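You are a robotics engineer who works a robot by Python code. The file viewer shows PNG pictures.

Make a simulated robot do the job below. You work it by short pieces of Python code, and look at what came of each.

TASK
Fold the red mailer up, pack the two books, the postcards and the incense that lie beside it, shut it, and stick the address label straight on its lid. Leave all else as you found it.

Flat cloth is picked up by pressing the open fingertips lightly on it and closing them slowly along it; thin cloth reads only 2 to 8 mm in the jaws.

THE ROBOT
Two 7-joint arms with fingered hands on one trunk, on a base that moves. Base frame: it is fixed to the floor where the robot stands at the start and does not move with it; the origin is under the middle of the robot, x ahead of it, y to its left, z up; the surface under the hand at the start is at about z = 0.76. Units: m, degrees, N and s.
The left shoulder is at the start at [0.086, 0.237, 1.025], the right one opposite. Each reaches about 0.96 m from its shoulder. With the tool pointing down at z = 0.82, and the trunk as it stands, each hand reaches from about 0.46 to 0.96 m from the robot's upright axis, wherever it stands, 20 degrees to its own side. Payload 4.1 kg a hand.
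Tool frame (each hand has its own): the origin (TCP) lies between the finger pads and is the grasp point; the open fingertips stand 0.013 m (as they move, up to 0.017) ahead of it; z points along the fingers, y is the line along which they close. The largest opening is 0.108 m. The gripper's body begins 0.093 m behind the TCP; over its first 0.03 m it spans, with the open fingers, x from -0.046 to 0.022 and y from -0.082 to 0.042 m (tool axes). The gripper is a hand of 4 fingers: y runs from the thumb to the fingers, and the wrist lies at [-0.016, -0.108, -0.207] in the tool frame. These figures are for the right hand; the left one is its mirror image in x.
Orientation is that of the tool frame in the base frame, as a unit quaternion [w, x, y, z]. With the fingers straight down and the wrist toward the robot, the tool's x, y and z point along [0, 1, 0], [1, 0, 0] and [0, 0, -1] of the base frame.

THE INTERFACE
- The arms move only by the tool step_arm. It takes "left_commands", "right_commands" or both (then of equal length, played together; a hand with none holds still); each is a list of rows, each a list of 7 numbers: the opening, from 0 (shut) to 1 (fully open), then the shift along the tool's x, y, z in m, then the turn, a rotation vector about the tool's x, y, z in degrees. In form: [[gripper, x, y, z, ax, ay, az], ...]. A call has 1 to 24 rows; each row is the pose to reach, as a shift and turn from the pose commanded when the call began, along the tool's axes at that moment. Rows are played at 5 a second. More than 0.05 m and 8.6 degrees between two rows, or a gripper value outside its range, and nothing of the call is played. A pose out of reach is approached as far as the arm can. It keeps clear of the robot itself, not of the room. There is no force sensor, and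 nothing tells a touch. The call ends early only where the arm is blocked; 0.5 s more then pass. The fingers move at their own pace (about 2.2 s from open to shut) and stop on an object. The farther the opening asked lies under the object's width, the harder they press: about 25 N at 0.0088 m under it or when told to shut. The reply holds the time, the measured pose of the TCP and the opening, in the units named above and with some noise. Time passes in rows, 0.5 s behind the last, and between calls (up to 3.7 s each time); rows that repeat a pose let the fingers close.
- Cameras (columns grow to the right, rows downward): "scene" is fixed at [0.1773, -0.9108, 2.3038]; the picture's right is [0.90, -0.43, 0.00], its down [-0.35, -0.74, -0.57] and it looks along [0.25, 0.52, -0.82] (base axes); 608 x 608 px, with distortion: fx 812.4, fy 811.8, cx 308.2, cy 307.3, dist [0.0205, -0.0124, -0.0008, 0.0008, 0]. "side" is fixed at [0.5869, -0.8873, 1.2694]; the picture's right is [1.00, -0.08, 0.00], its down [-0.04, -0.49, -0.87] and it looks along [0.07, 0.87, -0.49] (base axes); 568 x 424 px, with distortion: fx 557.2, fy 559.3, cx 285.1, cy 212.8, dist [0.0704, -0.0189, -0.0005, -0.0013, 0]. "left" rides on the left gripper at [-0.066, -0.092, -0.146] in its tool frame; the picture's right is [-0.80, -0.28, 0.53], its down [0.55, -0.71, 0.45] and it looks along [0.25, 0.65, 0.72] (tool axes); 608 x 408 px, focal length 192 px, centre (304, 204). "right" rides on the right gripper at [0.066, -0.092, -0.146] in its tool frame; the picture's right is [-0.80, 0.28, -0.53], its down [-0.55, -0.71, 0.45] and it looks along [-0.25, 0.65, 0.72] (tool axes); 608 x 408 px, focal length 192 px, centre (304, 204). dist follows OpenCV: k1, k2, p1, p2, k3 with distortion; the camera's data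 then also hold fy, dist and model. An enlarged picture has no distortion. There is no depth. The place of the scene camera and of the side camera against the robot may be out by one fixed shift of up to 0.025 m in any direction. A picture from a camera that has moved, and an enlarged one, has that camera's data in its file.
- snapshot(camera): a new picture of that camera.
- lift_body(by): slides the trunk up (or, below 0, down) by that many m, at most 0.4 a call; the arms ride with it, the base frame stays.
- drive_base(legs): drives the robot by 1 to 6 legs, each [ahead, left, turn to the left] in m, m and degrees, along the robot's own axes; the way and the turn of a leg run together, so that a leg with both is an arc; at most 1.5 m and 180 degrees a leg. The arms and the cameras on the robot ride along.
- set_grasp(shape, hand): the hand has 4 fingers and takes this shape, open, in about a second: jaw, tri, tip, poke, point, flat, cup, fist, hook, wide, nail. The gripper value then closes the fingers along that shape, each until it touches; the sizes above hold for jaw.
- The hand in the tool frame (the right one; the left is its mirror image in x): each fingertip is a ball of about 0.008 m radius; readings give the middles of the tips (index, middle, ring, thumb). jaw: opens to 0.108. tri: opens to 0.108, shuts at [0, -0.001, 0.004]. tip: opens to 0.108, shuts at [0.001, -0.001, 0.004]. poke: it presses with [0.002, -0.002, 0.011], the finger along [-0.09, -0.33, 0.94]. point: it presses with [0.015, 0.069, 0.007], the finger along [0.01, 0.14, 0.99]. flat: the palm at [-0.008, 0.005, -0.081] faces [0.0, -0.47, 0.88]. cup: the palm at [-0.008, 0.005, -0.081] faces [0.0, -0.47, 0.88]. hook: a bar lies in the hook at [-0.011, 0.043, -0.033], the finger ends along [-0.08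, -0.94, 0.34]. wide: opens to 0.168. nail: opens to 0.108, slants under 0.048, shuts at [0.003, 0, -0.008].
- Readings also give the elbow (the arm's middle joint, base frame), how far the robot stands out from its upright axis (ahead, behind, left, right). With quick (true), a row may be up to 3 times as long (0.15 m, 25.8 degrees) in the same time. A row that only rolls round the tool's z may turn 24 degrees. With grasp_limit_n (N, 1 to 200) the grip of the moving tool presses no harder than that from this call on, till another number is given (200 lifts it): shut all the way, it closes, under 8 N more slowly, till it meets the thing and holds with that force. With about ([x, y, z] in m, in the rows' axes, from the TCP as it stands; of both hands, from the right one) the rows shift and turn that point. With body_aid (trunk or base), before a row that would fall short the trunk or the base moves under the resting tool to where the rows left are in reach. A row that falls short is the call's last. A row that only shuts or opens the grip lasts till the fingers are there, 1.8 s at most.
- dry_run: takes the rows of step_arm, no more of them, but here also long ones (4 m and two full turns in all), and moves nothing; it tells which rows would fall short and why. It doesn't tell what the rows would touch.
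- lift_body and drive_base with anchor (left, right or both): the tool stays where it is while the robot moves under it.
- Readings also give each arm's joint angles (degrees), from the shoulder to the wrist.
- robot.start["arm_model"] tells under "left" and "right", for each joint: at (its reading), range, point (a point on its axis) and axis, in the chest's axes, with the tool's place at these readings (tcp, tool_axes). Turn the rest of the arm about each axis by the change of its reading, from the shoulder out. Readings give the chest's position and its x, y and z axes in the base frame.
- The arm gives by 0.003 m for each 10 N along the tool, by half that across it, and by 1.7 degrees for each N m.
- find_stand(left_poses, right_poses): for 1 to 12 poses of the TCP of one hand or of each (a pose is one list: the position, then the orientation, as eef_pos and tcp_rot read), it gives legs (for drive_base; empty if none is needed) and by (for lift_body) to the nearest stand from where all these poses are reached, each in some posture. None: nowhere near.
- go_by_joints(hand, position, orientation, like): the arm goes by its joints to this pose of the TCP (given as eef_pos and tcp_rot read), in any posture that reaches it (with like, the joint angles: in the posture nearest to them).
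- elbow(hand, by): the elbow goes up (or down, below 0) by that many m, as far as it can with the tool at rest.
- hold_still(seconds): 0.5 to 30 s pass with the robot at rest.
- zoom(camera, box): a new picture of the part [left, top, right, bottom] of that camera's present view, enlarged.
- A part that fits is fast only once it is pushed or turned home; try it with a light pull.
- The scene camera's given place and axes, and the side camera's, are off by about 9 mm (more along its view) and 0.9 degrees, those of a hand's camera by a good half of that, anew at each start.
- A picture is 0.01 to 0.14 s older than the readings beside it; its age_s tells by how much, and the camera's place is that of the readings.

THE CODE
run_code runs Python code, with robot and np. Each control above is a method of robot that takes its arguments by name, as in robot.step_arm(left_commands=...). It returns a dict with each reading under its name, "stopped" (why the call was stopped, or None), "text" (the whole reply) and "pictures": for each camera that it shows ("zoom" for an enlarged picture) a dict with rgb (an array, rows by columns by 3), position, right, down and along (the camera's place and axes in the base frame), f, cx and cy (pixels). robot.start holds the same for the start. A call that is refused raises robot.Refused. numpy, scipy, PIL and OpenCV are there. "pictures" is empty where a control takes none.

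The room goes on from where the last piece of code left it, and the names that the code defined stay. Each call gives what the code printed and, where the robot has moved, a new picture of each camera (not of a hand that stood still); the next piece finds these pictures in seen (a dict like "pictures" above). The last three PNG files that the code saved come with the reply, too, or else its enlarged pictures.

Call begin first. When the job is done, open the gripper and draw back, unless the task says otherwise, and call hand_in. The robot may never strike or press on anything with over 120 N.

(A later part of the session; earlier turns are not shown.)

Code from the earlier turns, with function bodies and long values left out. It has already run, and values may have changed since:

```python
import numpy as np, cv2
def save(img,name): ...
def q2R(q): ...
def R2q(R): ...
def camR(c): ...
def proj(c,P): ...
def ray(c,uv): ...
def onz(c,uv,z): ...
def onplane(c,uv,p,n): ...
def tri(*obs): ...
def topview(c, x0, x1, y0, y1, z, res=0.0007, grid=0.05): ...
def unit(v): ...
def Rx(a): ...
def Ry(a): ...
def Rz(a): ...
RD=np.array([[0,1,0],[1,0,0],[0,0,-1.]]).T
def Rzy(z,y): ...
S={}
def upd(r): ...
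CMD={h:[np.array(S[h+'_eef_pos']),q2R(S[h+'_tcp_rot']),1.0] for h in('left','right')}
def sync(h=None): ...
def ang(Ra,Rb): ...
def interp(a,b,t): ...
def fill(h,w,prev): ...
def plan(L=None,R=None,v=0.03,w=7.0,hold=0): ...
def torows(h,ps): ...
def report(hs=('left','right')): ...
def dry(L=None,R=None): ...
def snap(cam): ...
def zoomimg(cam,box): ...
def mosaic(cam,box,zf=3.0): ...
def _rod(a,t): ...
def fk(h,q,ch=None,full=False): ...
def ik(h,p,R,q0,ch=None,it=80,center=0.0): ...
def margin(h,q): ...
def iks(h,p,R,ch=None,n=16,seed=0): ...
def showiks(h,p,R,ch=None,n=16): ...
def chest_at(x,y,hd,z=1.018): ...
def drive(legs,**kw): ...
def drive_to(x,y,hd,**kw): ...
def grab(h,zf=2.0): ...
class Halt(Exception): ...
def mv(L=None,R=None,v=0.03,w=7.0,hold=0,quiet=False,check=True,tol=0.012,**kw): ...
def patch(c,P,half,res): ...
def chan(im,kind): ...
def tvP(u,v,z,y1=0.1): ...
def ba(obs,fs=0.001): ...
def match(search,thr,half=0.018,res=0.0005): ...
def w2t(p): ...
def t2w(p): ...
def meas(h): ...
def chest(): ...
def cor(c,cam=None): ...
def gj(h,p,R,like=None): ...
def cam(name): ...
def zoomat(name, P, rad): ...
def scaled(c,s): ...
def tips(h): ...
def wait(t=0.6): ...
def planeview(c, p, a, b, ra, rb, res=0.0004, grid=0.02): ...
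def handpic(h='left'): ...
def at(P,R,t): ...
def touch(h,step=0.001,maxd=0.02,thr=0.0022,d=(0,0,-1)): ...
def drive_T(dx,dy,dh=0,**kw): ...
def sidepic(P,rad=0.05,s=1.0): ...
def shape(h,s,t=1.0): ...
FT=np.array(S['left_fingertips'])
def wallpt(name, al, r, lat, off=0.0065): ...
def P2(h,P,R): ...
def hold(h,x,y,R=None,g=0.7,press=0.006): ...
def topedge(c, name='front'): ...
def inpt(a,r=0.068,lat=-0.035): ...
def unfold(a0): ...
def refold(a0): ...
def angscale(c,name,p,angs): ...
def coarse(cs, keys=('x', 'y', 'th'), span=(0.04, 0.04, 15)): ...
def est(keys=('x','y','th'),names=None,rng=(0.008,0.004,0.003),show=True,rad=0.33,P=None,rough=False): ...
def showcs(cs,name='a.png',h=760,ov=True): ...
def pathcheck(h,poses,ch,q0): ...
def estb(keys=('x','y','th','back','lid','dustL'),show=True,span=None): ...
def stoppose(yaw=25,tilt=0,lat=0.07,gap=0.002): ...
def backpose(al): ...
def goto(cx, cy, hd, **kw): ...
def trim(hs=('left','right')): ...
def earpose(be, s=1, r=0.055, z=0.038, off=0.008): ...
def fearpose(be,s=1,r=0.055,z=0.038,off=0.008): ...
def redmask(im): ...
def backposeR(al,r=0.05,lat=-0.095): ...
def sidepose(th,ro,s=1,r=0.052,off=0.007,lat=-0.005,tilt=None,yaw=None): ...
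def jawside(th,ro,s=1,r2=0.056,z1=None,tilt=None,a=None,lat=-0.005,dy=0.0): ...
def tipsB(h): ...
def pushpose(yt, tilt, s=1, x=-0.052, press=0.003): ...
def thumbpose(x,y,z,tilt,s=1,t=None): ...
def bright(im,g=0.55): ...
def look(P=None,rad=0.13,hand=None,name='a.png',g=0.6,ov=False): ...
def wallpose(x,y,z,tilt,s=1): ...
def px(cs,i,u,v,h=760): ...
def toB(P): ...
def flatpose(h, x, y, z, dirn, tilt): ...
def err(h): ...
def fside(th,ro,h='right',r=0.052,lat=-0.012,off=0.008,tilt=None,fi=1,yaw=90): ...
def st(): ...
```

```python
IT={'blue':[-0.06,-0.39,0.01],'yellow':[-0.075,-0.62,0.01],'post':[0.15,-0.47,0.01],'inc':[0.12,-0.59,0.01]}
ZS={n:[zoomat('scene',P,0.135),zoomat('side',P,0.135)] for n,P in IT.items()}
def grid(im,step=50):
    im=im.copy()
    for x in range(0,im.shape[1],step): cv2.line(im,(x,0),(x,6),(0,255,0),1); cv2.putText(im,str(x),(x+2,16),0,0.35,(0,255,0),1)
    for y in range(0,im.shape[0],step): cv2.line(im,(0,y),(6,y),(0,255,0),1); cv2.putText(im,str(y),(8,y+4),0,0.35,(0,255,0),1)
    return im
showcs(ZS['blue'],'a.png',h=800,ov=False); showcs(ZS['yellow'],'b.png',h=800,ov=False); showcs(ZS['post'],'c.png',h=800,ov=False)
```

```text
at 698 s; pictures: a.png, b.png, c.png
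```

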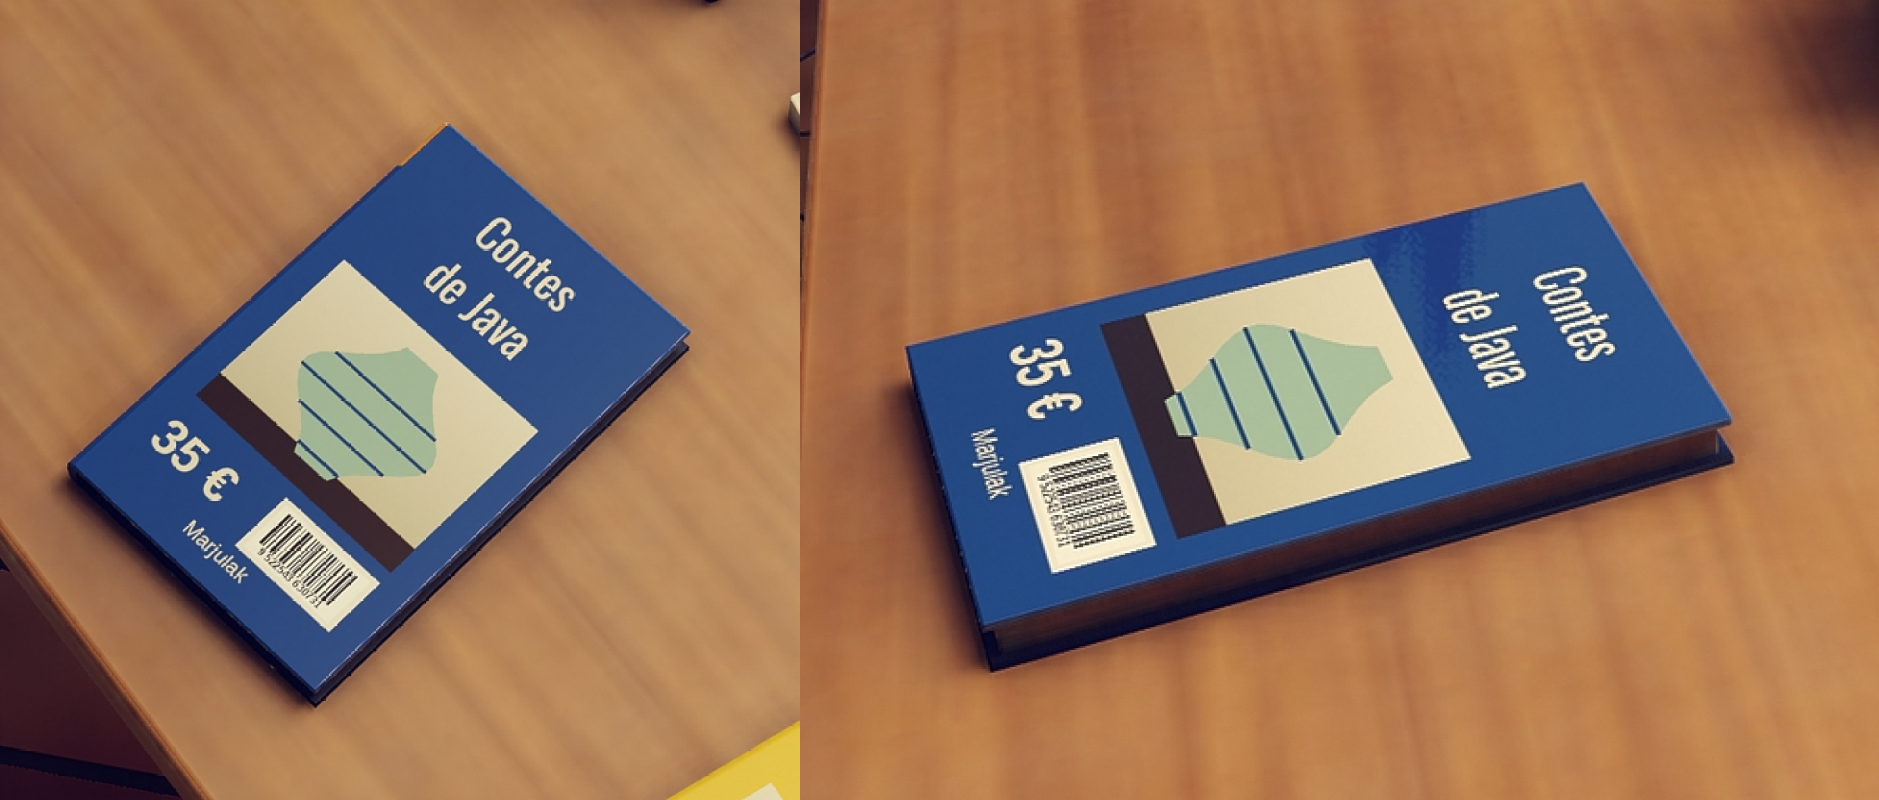

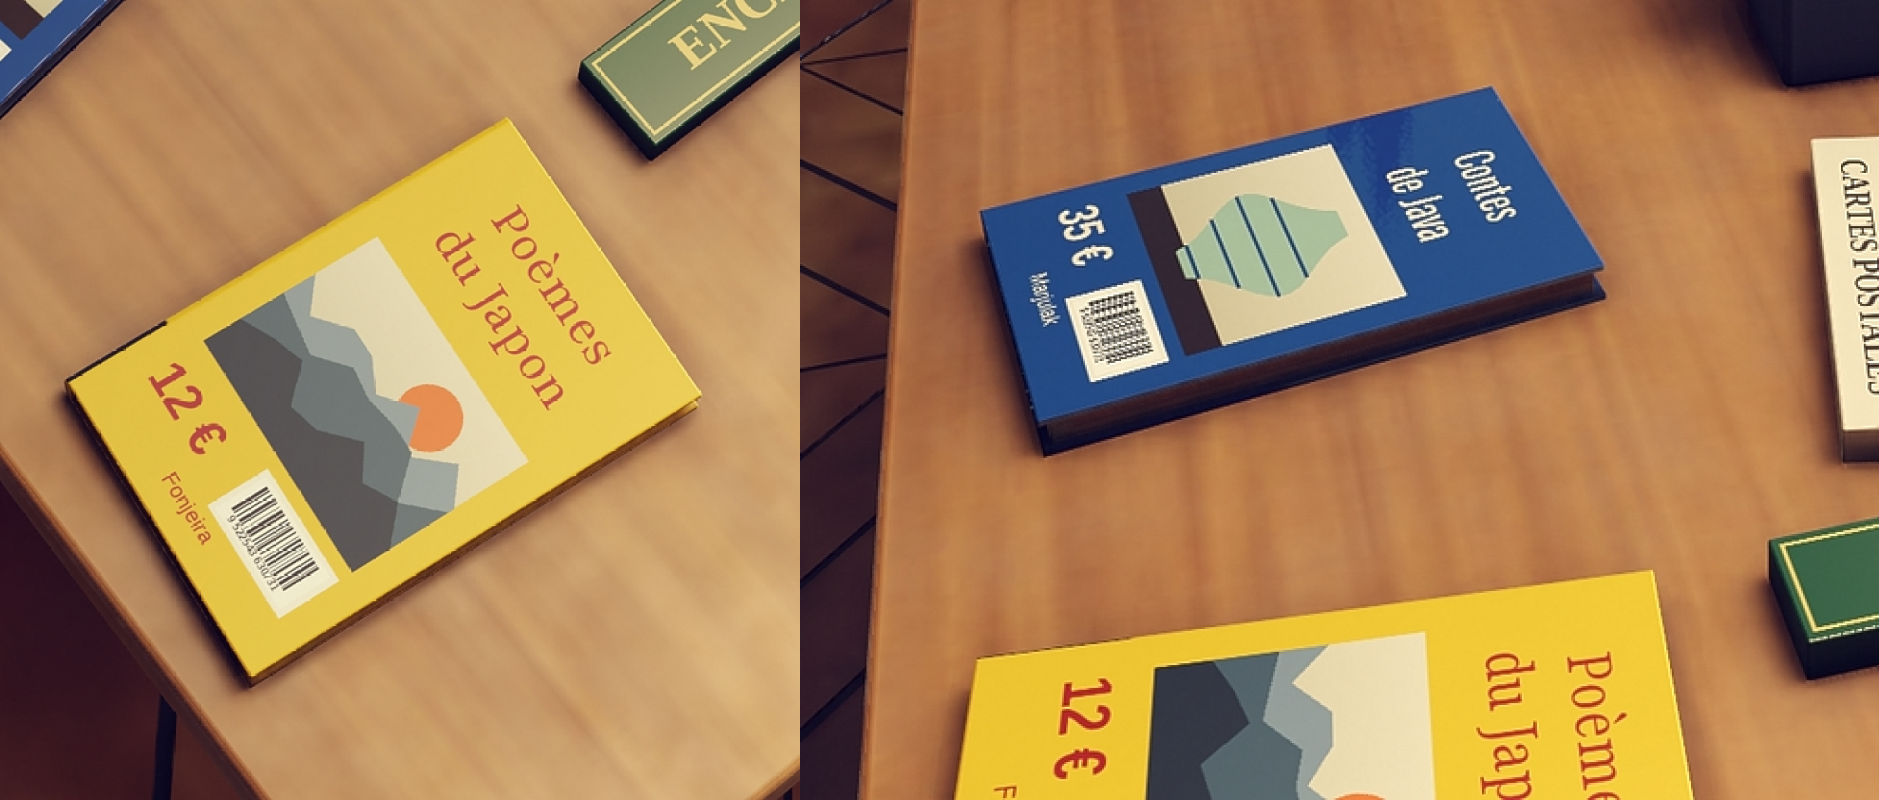

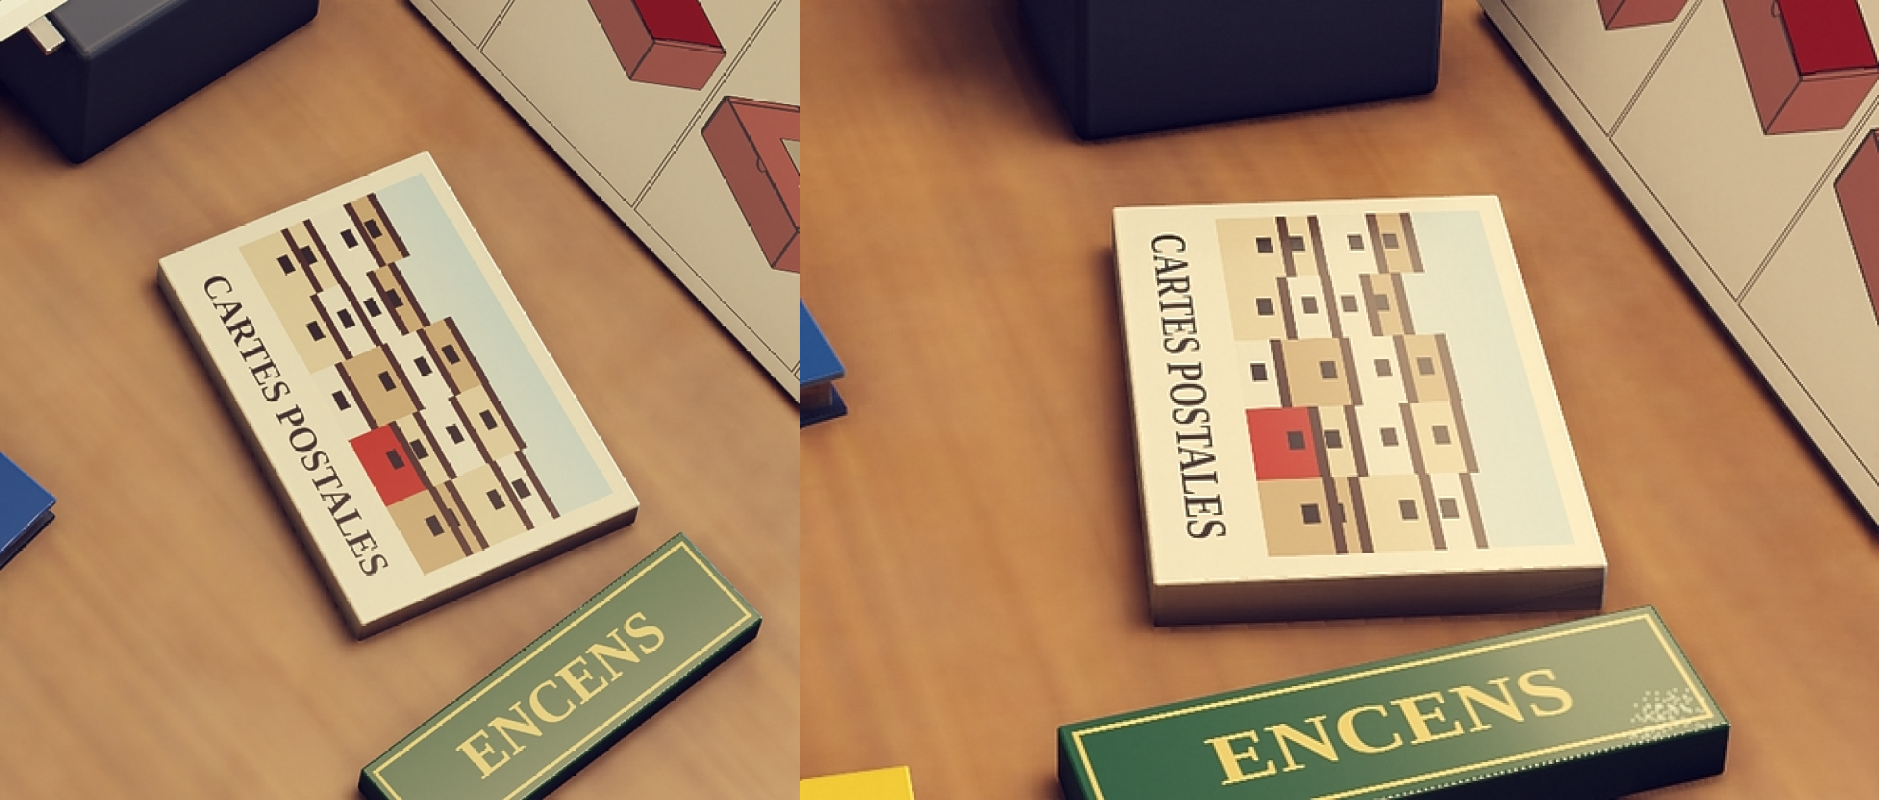

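```python
def T2(cs,a,b,h=800): return tri(px(cs,0,*a,h),px(cs,1,*b,h))
def rect(Ps):
    Ps=np.array(Ps); c=Ps.mean(0); e1=((Ps[1]-Ps[0])+(Ps[2]-Ps[3]))/2; e2=((Ps[3]-Ps[0])+(Ps[2]-Ps[1]))/2
    a1=np.degrees(np.arctan2(e1[1],e1[0])); a2=np.degrees(np.arctan2(e2[1],e2[0]))
    print('centre',c,'e1 %.4f at %.1f, e2 %.4f at %.1f'%(np.linalg.norm(e1),a1,np.linalg.norm(e2),a2)); return c,a1,a2
Z=ZS['blue']; Ps=[]
for a,b in[((68,465),(906,347)),((447,124),(1583,183)),((690,332),(1731,420)),((314,692),(982,626))]:
    P,e=T2(Z,a,b); print(P,e); Ps.append(P)
rect(Ps); print('bottom',T2(Z,(688,349),(1733,461)),T2(Z,(316,706),(992,671)))
Z=ZS['yellow']; Ps=[]
for a,b in[((65,381),(979,659)),((508,118),(1653,571))]:
    P,e=T2(Z,a,b); print(P,e); Ps.append(P)
zy=np.mean([p[2] for p in Ps])
rect([onz(*px(Z,0,*a,800),zy) for a in[(65,381),(508,118),(702,398),(253,675)]])
Z=ZS['post']; Ps=[]
for a,b in[((159,260),(1113,209)),((428,152),(1497,196)),((638,505),(1607,565)),((359,626),(1155,584))]:
    P,e=T2(Z,a,b); print(P,e); Ps.append(P)
rect(Ps); print('bottom',T2(Z,(634,521),(1601,608)),T2(Z,(359,640),(1155,627)))
Ps=[]
for a,b in[((361,773),(1060,729)),((682,533),(1652,605)),((762,620),(1729,725))]:
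    P,e=T2(Z,a,b); print(P,e); Ps.append(P)
Ps.append(Ps[0]+Ps[2]-Ps[1]); rect(Ps)
```

```text
[-0.1632 -0.3439  0.0142] [0.0003, 0.0003]
[ 0.0147 -0.317   0.0145] [0.0002, 0.0002]
[ 0.0322 -0.4311  0.0152] [0.0, 0.0]
[-0.1452 -0.4586  0.0155] [0.0001, 0.0001]
centre [-0.0654 -0.3877  0.0148] e1 0.1797 at 8.7, e2 0.1158 at -81.2
bottom (array([ 0.0321, -0.431 ,  0.0023]), [0.0001, 0.0001]) (array([-0.1448, -0.4584,  0.0021]), [0.0001, 0.0001])
[-0.1614 -0.5472  0.0129] [0.0003, 0.0003]
[ 0.0176 -0.5655  0.0138] [0.0, 0.0]
centre [-0.0775 -0.6143  0.0133] e1 0.1794 at -5.9, e2 0.1163 at -95.4
[ 0.1168 -0.3811  0.0149] [0.0001, 0.0001]
[ 0.2184 -0.4044  0.0154] [0.0001, 0.0001]
[ 0.1859 -0.5491  0.0153] [0.0004, 0.0004]
[ 0.084  -0.5261  0.0144] [0.0006, 0.0006]
centre [ 0.1513 -0.4652  0.015 ] e1 0.1043 at -12.8, e2 0.1485 at -102.7
bottom (array([ 0.186 , -0.549 ,  0.0023]), [0.0001, 0.0001]) (array([ 0.0847, -0.5263,  0.0018]), [0.0001, 0.0001])
[ 0.0505 -0.5661  0.0161] [0.0005, 0.0005]
[ 0.1895 -0.566   0.0171] [0.0001, 0.0001]
[ 0.1893 -0.605   0.0171] [0.0002, 0.0002]
centre [ 0.1199 -0.5856  0.0166] e1 0.1389 at 0.1, e2 0.0390 at -90.2
at 698 s; pictures: none, as the robot has not moved
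```

```python
o=bR(np.eye(3))
mv(L=[flatpose('left',-0.02,0.04,0.16,-1,-5)],quiet=True)
shape('left','jaw',0); shape('right','jaw')
mv(L=[(*wallpose(-0.015,0.1175,0.13,5,1),0.35)],R=[(*wallpose(-0.015,0.1175,0.13,5,-1),0.35)],hold=2,quiet=True)
mv(L=[wallpose(-0.015,0.1175,0.062,5,1)],R=[wallpose(-0.015,0.1175,0.062,5,-1)],v=0.015,hold=1)
B0=dict(B); B.update(x=-0.055,y=0.0,th=0)
WL=[wallpose(-0.015,0.1175,0.065,5,1)]; WR=[wallpose(-0.015,0.1175,0.065,5,-1)]; B.update(B0)
print(pathcheck('left',WL,None,S['left_joint angles']),pathcheck('right',WR,None,S['right_joint angles']))
cs=look(P=bp(0,0,0.06),rad=0.2)
```

```text
left jaw None 0.1049 [[-0.0088, 0.0623, 0.0037], [0.0101, 0.0639, 0.0052], [0.0277, 0.0699, -0.0021], [0.0068, -0.0566, 0.0033]]
right jaw None 0.1042 [[0.0091, 0.0605, 0.0039], [-0.0097, 0.061, 0.0042], [-0.028, 0.0617, 0.0004], [-0.0075, -0.0619, 0.0024]]
  left p [-0.0593  0.2562  0.0619] err mm [-0.5  1.7 -0.1] rot err 0.3 w 0.037 q [54.6, 47.4, -40.9, 90.9, 102.0, -76.8, -51.7]
  right p [-0.1158  0.0264  0.0639] err mm [-0.5 -0.   1.9] rot err 0.4 w 0.039 q [62.7, 50.0, -59.7, 103.9, 94.8, -53.8, -26.5]
([48], array([ 63.,  40., -55.,  95.,  89., -59., -24.])) ([36], array([ 63.,  48., -49.,  73., 112., -79., -67.]))
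at 707 s; pictures: scene, right, left, side, a.png
```

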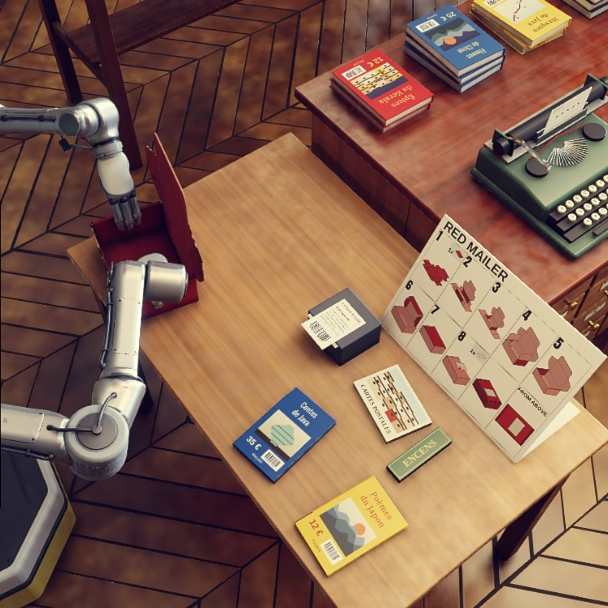

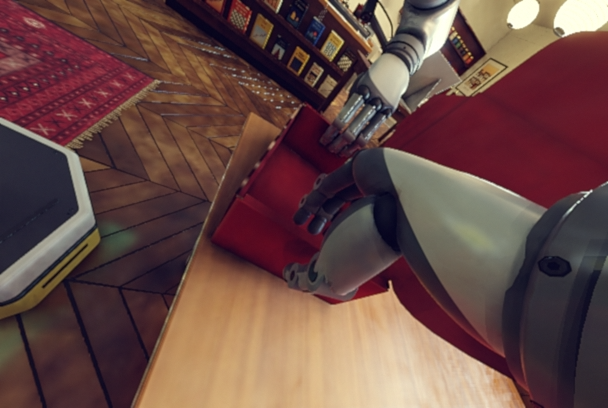

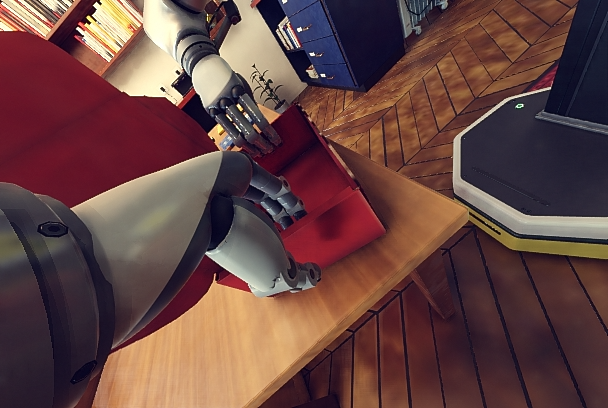

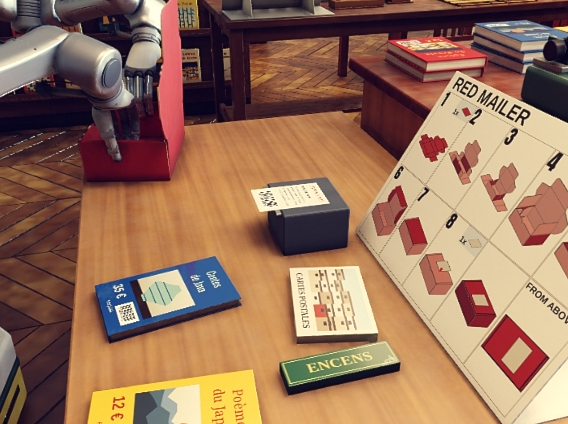

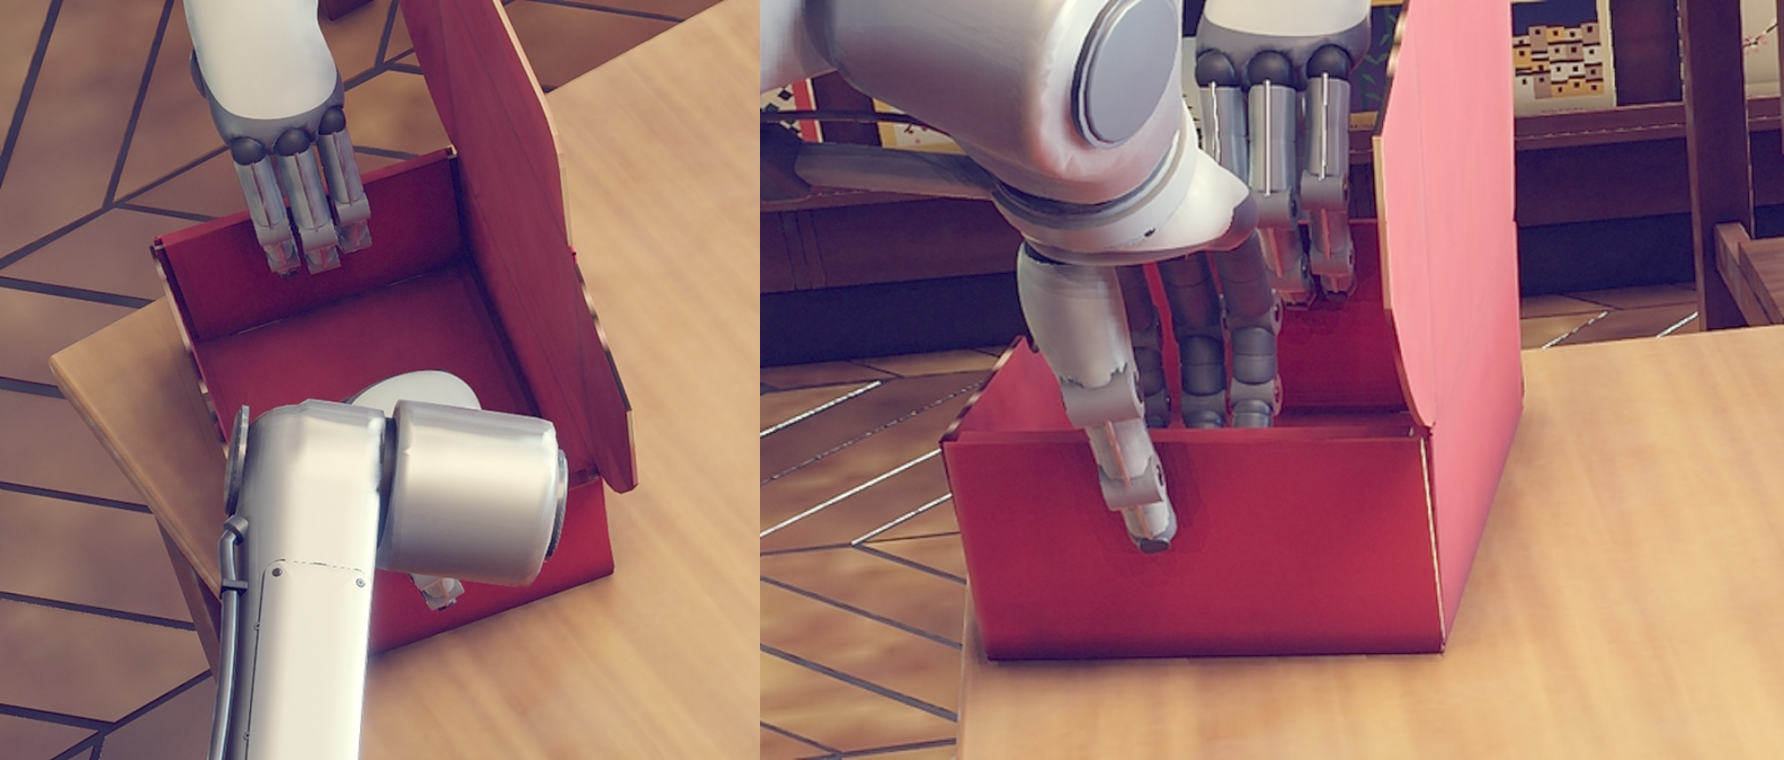

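```python
mv(L=[(None,None,0.1)],R=[(None,None,0.1)],hold=3,quiet=True,grasp_limit_n=8)
mv(L=[(None,None,0.0)],R=[(None,None,0.0)],hold=4,grasp_limit_n=8)
B0=dict(B); WL=[];WR=[]
for t in np.linspace(0.1,1,10):
    B.update(x=B0['x']+(-0.055-B0['x'])*t,y=B0['y']*(1-t),th=B0['th']*(1-t))
    WL.append(wallpose(-0.015,0.1175,0.0625,5,1)); WR.append(wallpose(-0.015,0.1175,0.0625,5,-1))
mv(L=WL,R=WR,v=0.01,hold=2)
mv(L=[(None,None,0.35)],R=[(None,None,0.35)],hold=3,quiet=True,grasp_limit_n=200)
mv(L=[wallpose(-0.015,0.1175,0.13,5,1),wallpose(-0.04,0.24,0.17,5,1)],R=[wallpose(-0.015,0.1175,0.13,5,-1),wallpose(-0.12,0.24,0.17,5,-1)],hold=1)
cs=estb(keys=('x','y','th','back','lid','front','dustL','dustR')); o=bR(np.eye(3))
```

```text
left p [-0.0592  0.2563  0.0617] err mm [-0.3  1.7 -0.3] rot err 0.4 w 0.0085 q [54.6, 47.3, -40.9, 90.9, 102.0, -76.9, -51.8]
  right p [-0.1156  0.0263  0.0638] err mm [-0.3 -0.2  1.8] rot err 0.5 w 0.0092 q [62.7, 50.0, -59.7, 103.9, 94.9, -53.9, -26.5]
  left p [-0.07    0.1192  0.061 ] err mm [ 0.   1.7 -1.5] rot err 0.4 w 0.0087 q [58.3, 37.0, -48.3, 95.7, 84.3, -64.7, -23.9]
  right p [-0.0695 -0.1183  0.0633] err mm [ 0.5 -0.8  0.8] rot err 0.4 w 0.0088 q [63.9, 49.0, -51.2, 74.3, 113.9, -77.4, -67.4]
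  left p [-0.0953  0.2409  0.1683] err mm [-0.3  0.9 -1.7] rot err 0.3 w 0.0375 q [58.0, 55.4, -37.4, 109.0, 99.2, -72.1, -23.1]
  right p [-0.1749 -0.2406  0.1687] err mm [ 0.1 -0.6 -1.3] rot err 0.2 w 0.0381 q [61.1, 72.7, -44.7, 89.3, 127.5, -85.0, -67.5]
{'x': -0.0542, 'y': 0.0024, 'th': -0.1, 'back': 89.1, 'lid': -1.2, 'front': 85.7, 'dustL': 7.2, 'dustR': -0.1} 903 med 0.61 mm
at 721 s; pictures: scene, right, left, side, a.png
```

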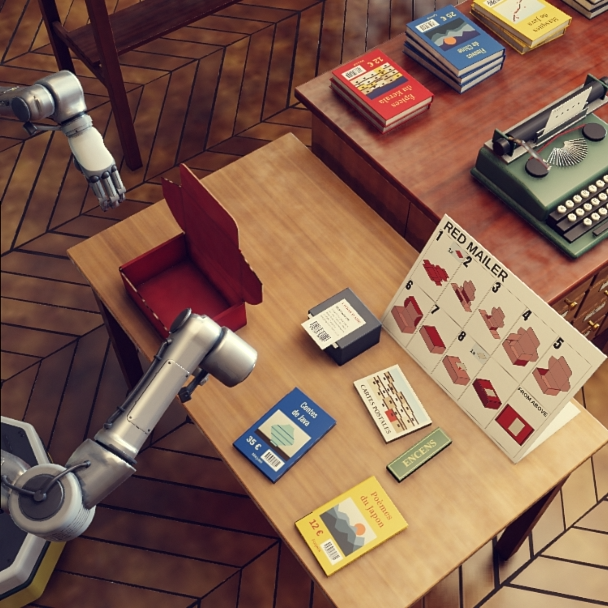

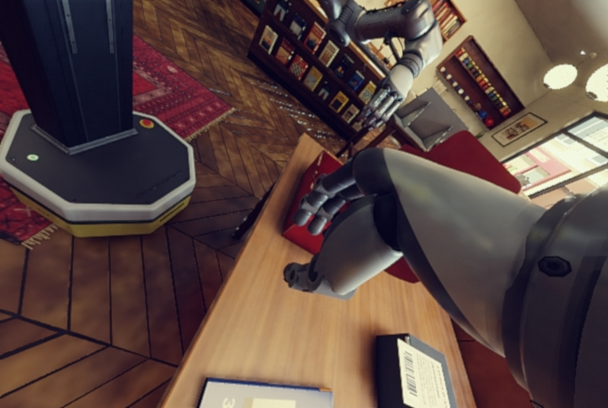

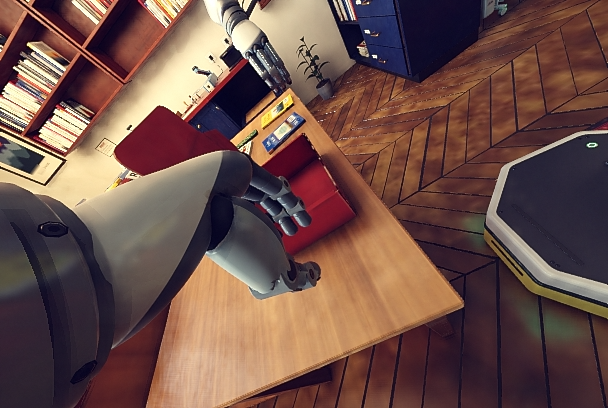

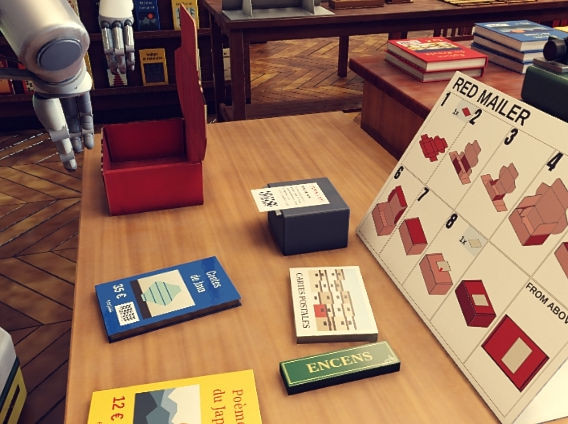

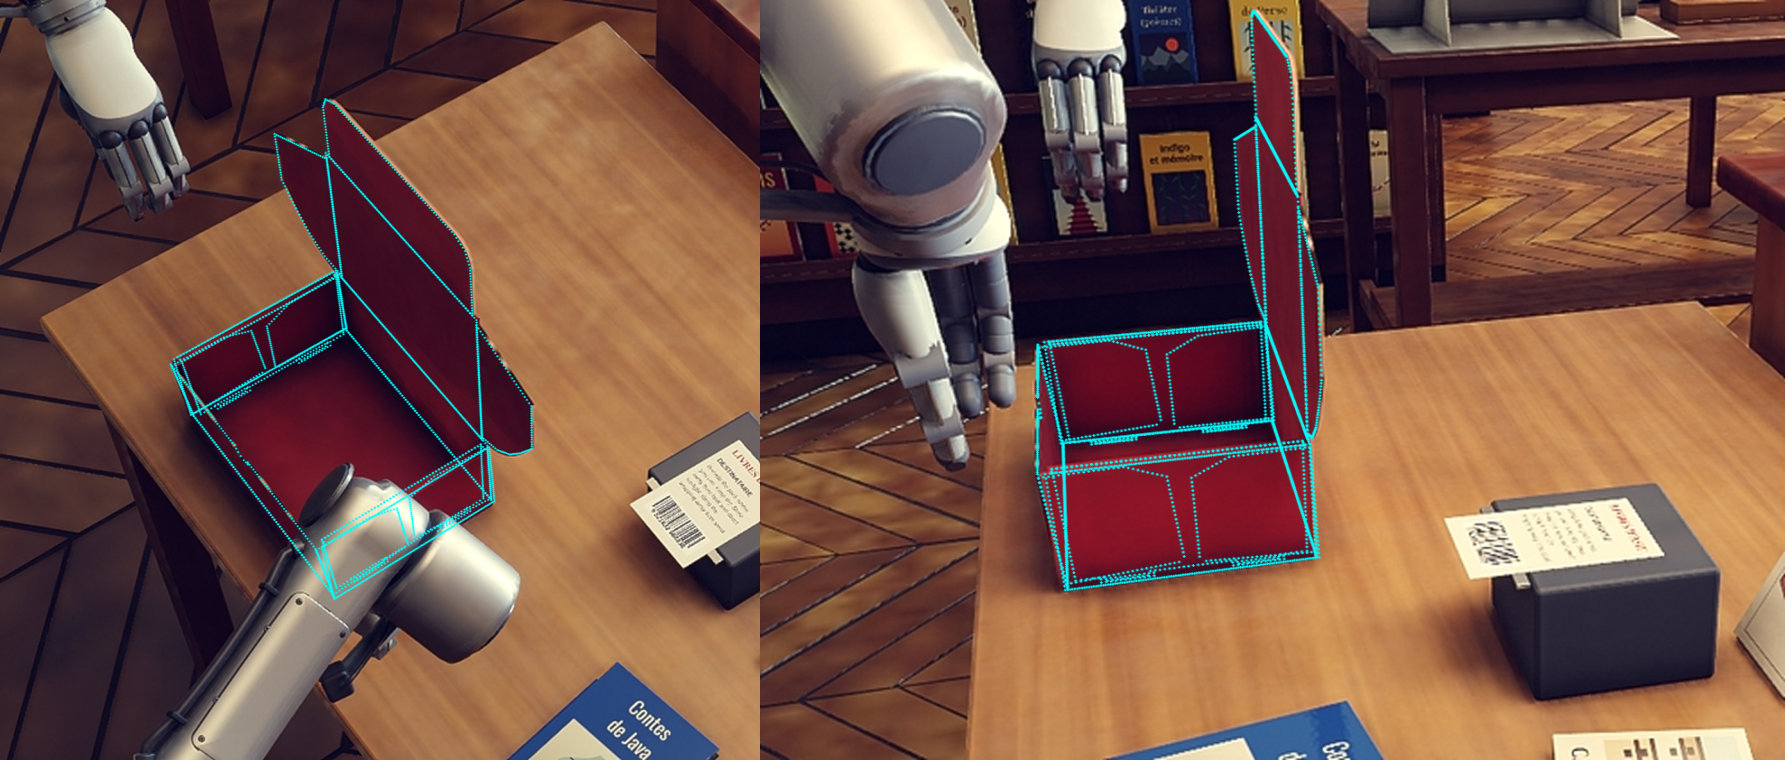

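```python
shape('right','wide')
for g in (1.0,0.85,0.76,0.72,0.69,0.62,0.55):
    mv(R=[(None,None,g)],hold=4,quiet=True); print(g,S['right_grip_width'],S['right_fingertips'])
def P_(x,y,z,yaw,tilt=0): return (np.array([x,y,z]),Rz(yaw)@Ry(-tilt)@RD)
W=[P_(-0.065,-0.388,0.15,98.7),P_(-0.065,-0.388,0.01,98.7),P_(-0.077,-0.614,0.15,84),P_(-0.077,-0.614,0.01,84),P_(-0.1,-0.3,0.15,45),P_(-0.1,-0.15,0.15,10),P_(-0.055,0,0.15,0),P_(-0.055,0,0.01,0),P_(-0.1,-0.3,0.15,0),P_(0.151,-0.465,0.12,-12.8),P_(0.151,-0.465,0.01,-12.8),P_(0.12,-0.586,0.1,45),P_(0.12,-0.586,0.01,90)]
for cx,cy,hd in[(-0.66,-0.2,0),(-0.7,-0.15,-8),(-0.7,-0.2,0),(-0.66,-0.1,-15),(-0.62,-0.2,-8)]:
    ch=(np.array([cx,cy,0.339]),Rz(hd)); print(cx,cy,hd,pathcheck('right',W,ch,S['right_joint angles']))
```

```text
right wide None 0.1659 [[0.0087, 0.0907, -0.019], [-0.0101, 0.0916, -0.0187], [-0.0275, 0.0919, -0.0226], [-0.0105, -0.0907, -0.0159]]
1.0 0.1659 [[0.0087, 0.0907, -0.019], [-0.0101, 0.0916, -0.0187], [-0.0275, 0.0919, -0.0226], [-0.0105, -0.0907, -0.0159]]
0.85 0.1406 [[0.0093, 0.0785, -0.0083], [-0.0094, 0.0794, -0.0072], [-0.0267, 0.0802, -0.0122], [-0.0092, -0.0765, -0.0047]]
0.76 0.1267 [[0.0093, 0.0717, -0.0022], [-0.0103, 0.0718, -0.001], [-0.0256, 0.0721, -0.0063], [-0.0082, -0.0697, -0.0037]]
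0.72 0.1232 [[0.0088, 0.0666, 0.0003], [-0.0104, 0.0691, 0.0005], [-0.0271, 0.0689, -0.0037], [-0.0078, -0.0652, -0.0014]]
0.69 0.116 [[0.0088, 0.0646, 0.0012], [-0.0104, 0.0651, 0.0034], [-0.0278, 0.0659, -0.0023], [-0.0078, -0.0644, -0.0003]]
0.62 0.1056 [[0.0076, 0.0603, 0.0036], [-0.0099, 0.0601, 0.0034], [-0.0279, 0.061, -0.0002], [-0.0073, -0.0604, 0.0022]]
0.55 0.0869 [[0.008, 0.0472, 0.0078], [-0.01, 0.0491, 0.0054], [-0.0278, 0.0552, -0.0005], [-0.0049, -0.0386, 0.0038]]
-0.66 -0.2 0 ([40, 44, 35, 42, 12, 20, 35, 29, 8, 50, 54, 51, -1], array([ 66.,  38., -33.,  30.,  91., -93., -91.]))
-0.7 -0.15 -8 ([34, 40, 28, 33, 26, 29, 31, 25, 20, 53, 43, -1, -1], array([  79.,   25.,  -40.,    6.,   90.,  -93., -104.]))
-0.7 -0.2 0 ([39, 44, 33, 39, 20, 27, 34, 28, 15, 52, 57, 43, -1], array([  75.,   32.,  -36.,   11.,   90.,  -93., -100.]))
-0.66 -0.1 -15 ([32, 38, 24, 29, 24, 23, 32, 25, 17, 54, 46, -1, -1], array([ 69.,  31., -39.,  38.,  92., -93., -90.]))
-0.62 -0.2 -8 ([38, 42, 36, 43, 11, 20, 27, 20, 7, 49, 52, 52, -1], array([  78.,   24.,  -37.,    6.,   90.,  -92., -104.]))
at 735 s; pictures: scene, right, side
```

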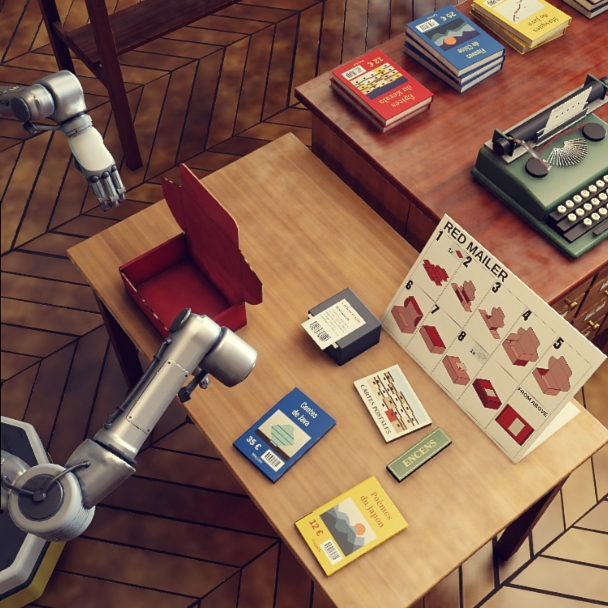

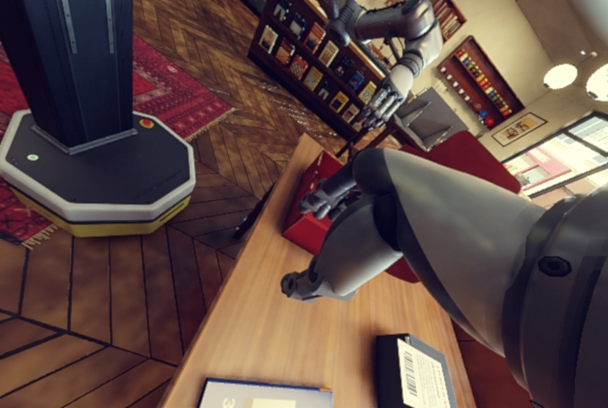

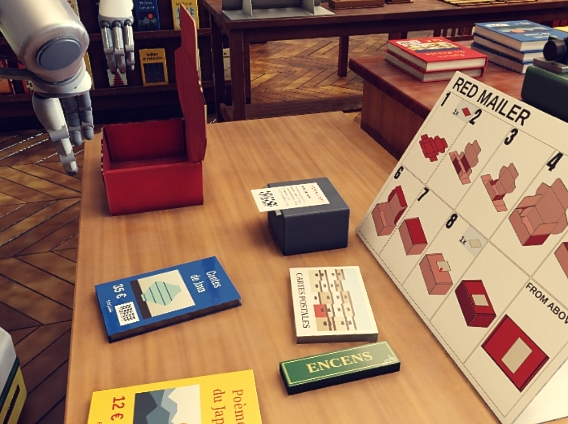

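```python
mv(L=[(np.array([-0.24,0.50,0.22]),Rz(-70)@Ry(-5)@RD)],R=[(np.array([-0.2,-0.2,0.2]),None,0.69)],quiet=True)
goto(-0.68,-0.2,0)
report()
mv(R=[P_(-0.12,-0.42,0.16,45),P_(-0.06,-0.39,0.1,0,0)],hold=2)
c=scaled(zoomat('side',[-0.06,-0.39,0.14],0.13),1.8); im=c['rgb'].copy()
p,R=meas('right')
for dx in(-0.08,-0.058,0.058,0.08):
    for dz in np.arange(-0.01,0.12,0.005):
        u,v=proj(c,p+[dx,-0.005,dz]); cv2.circle(im,(int(u),int(v)),1,(0,255,255),-1)
save(im,'a.png'); print(S['right_grip_width'],S['right_fingertips'])
```

```text
None [-0.1992, -0.1956, 12.1]
chest [-0.6864 -0.2072  0.336 ]
  left p [-0.2464  0.182   0.2221] err mm [-0. -0.  0.] rot err 0.0 w 0.0375 q [14.2, 121.4, -15.2, 124.3, 151.4, -42.7, -55.0]
  right p [-0.1021 -0.5056  0.1993] err mm [0. 0. 0.] rot err 0.0 w 0.1139 q [63.6, 74.7, -45.0, 97.6, 129.0, -81.8, -59.9]
  right p [-0.0608 -0.3881  0.101 ] err mm [-0.8  1.9  1. ] rot err 0.4 w 0.1138 q [61.5, 60.4, -64.7, 125.6, 43.0, -80.9, 79.9]
0.1138 [[0.0082, 0.0608, 0.0045], [-0.0102, 0.0658, 0.0017], [-0.0277, 0.0662, -0.0021], [-0.0077, -0.0648, 0.0006]]
at 748 s; pictures: scene, right, left, side, a.png
```

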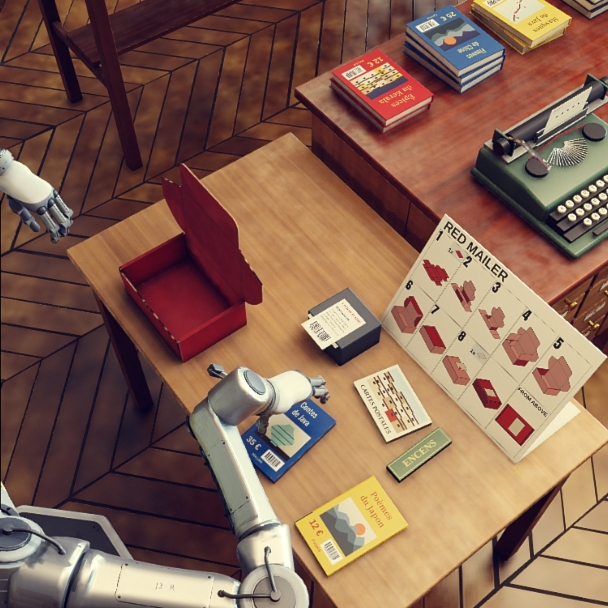

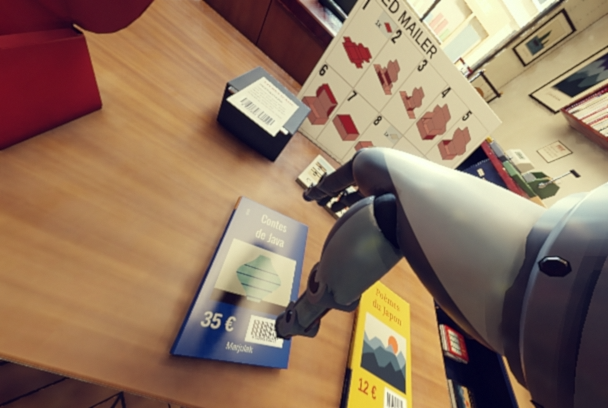

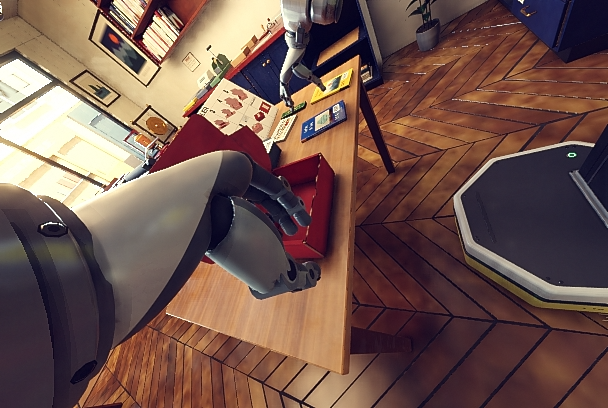

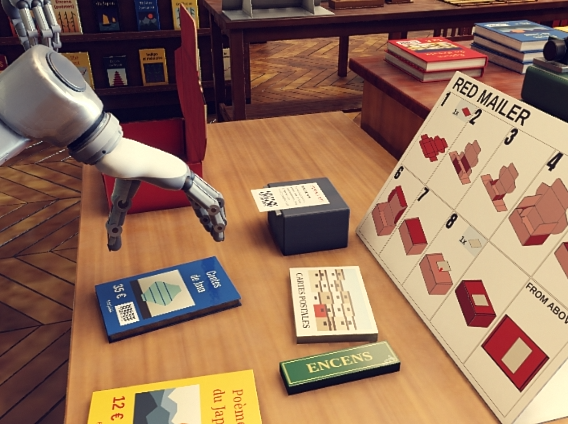

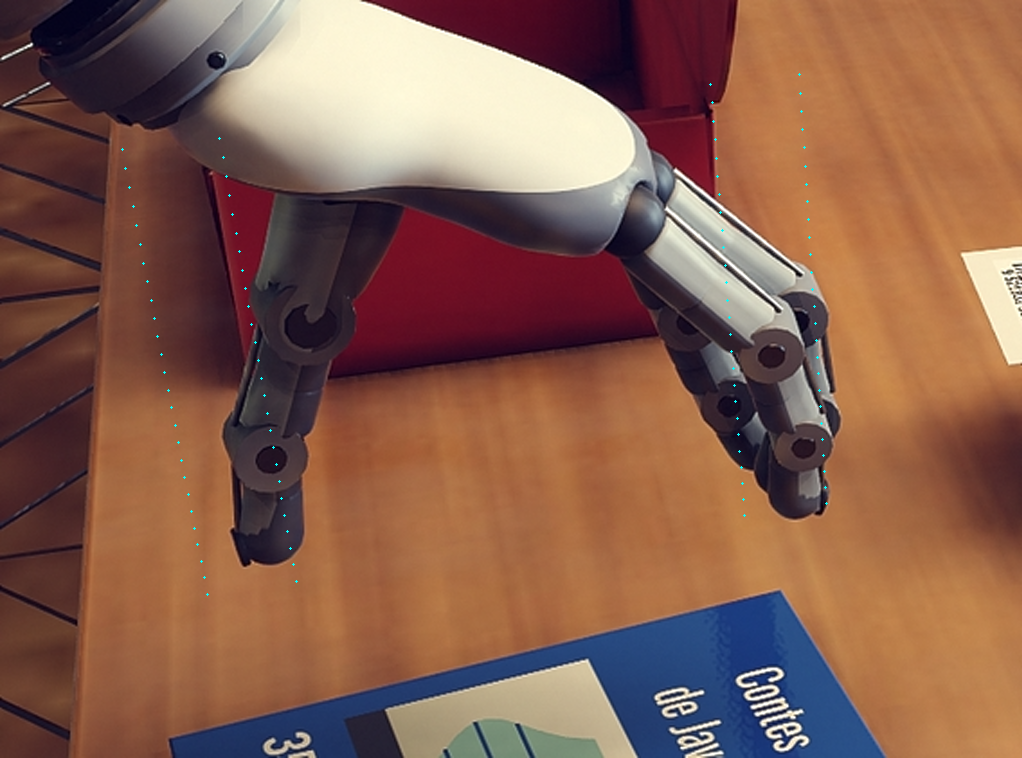

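```python
def itempose(c,yaw,z,tx=-0.009):
    R=Rz(yaw)@RD; p=at([c[0],c[1],z],R,[tx,0,0]); return (p,R)
cB=[-0.0654,-0.3877]
mv(R=[(*itempose(cB,98.7,0.09),0.84),itempose(cB,98.7,0.035)],hold=2,quiet=True)
mv(R=[itempose(cB,98.7,0.0078)],v=0.007,hold=2); print(tips('right'))
c0=[scaled(zoomat('side',[*cB,0.03],0.14),1.5),scaled(zoomat('scene',[*cB,0.03],0.14),1.2)]; showcs(c0,'b.png',ov=False,h=640)
mv(R=[(None,None,0.74)],hold=3,quiet=True,grasp_limit_n=18)
mv(R=[(None,None,0.55)],hold=5,grasp_limit_n=18); print(tips('right'),S['right_fingertips'])
mv(R=[itempose(cB,98.7,0.03)],v=0.005,hold=2); print(S['right_fingertips'])
c0=[scaled(zoomat('side',[*cB,0.04],0.14),1.5),scaled(cam('right'),1.5)]; showcs(c0,'a.png',ov=False,h=640)
```

```text
right p [-0.0731 -0.3878  0.0081] err mm [1.2 1.2 0.3] rot err 0.3 w 0.1404 q [61.0, 57.1, -62.3, 97.3, 109.3, -63.1, -55.5]
[[-0.093  -0.3124  0.0148]
 [-0.0755 -0.3093  0.0144]
 [-0.0564 -0.3058  0.02  ]
 [-0.0524 -0.4638  0.0142]]
  right p [-0.074  -0.388   0.0109] err mm [0.3 1.1 3.1] rot err 0.4 w 0.1058 q [61.1, 57.1, -62.2, 97.4, 109.3, -63.2, -55.4]
[[-0.0926 -0.3247  0.0097]
 [-0.0753 -0.3224  0.0086]
 [-0.0554 -0.3194  0.012 ]
 [-0.0564 -0.4492  0.0093]] [[0.0089, 0.0653, 0.0016], [-0.0085, 0.065, 0.0027], [-0.0286, 0.065, -0.0007], [-0.0083, -0.0632, 0.0012]]
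  right p [-0.0736 -0.3865  0.0298] err mm [ 0.7  2.6 -0.2] rot err 0.3 w 0.1057 q [62.3, 58.0, -61.2, 98.4, 110.2, -64.5, -54.1]
[[0.0089, 0.0653, 0.0016], [-0.0091, 0.0666, 0.0034], [-0.0267, 0.0649, -0.0004], [-0.0083, -0.0632, 0.0012]]
at 759 s; pictures: scene, right, side, b.png, a.png
```

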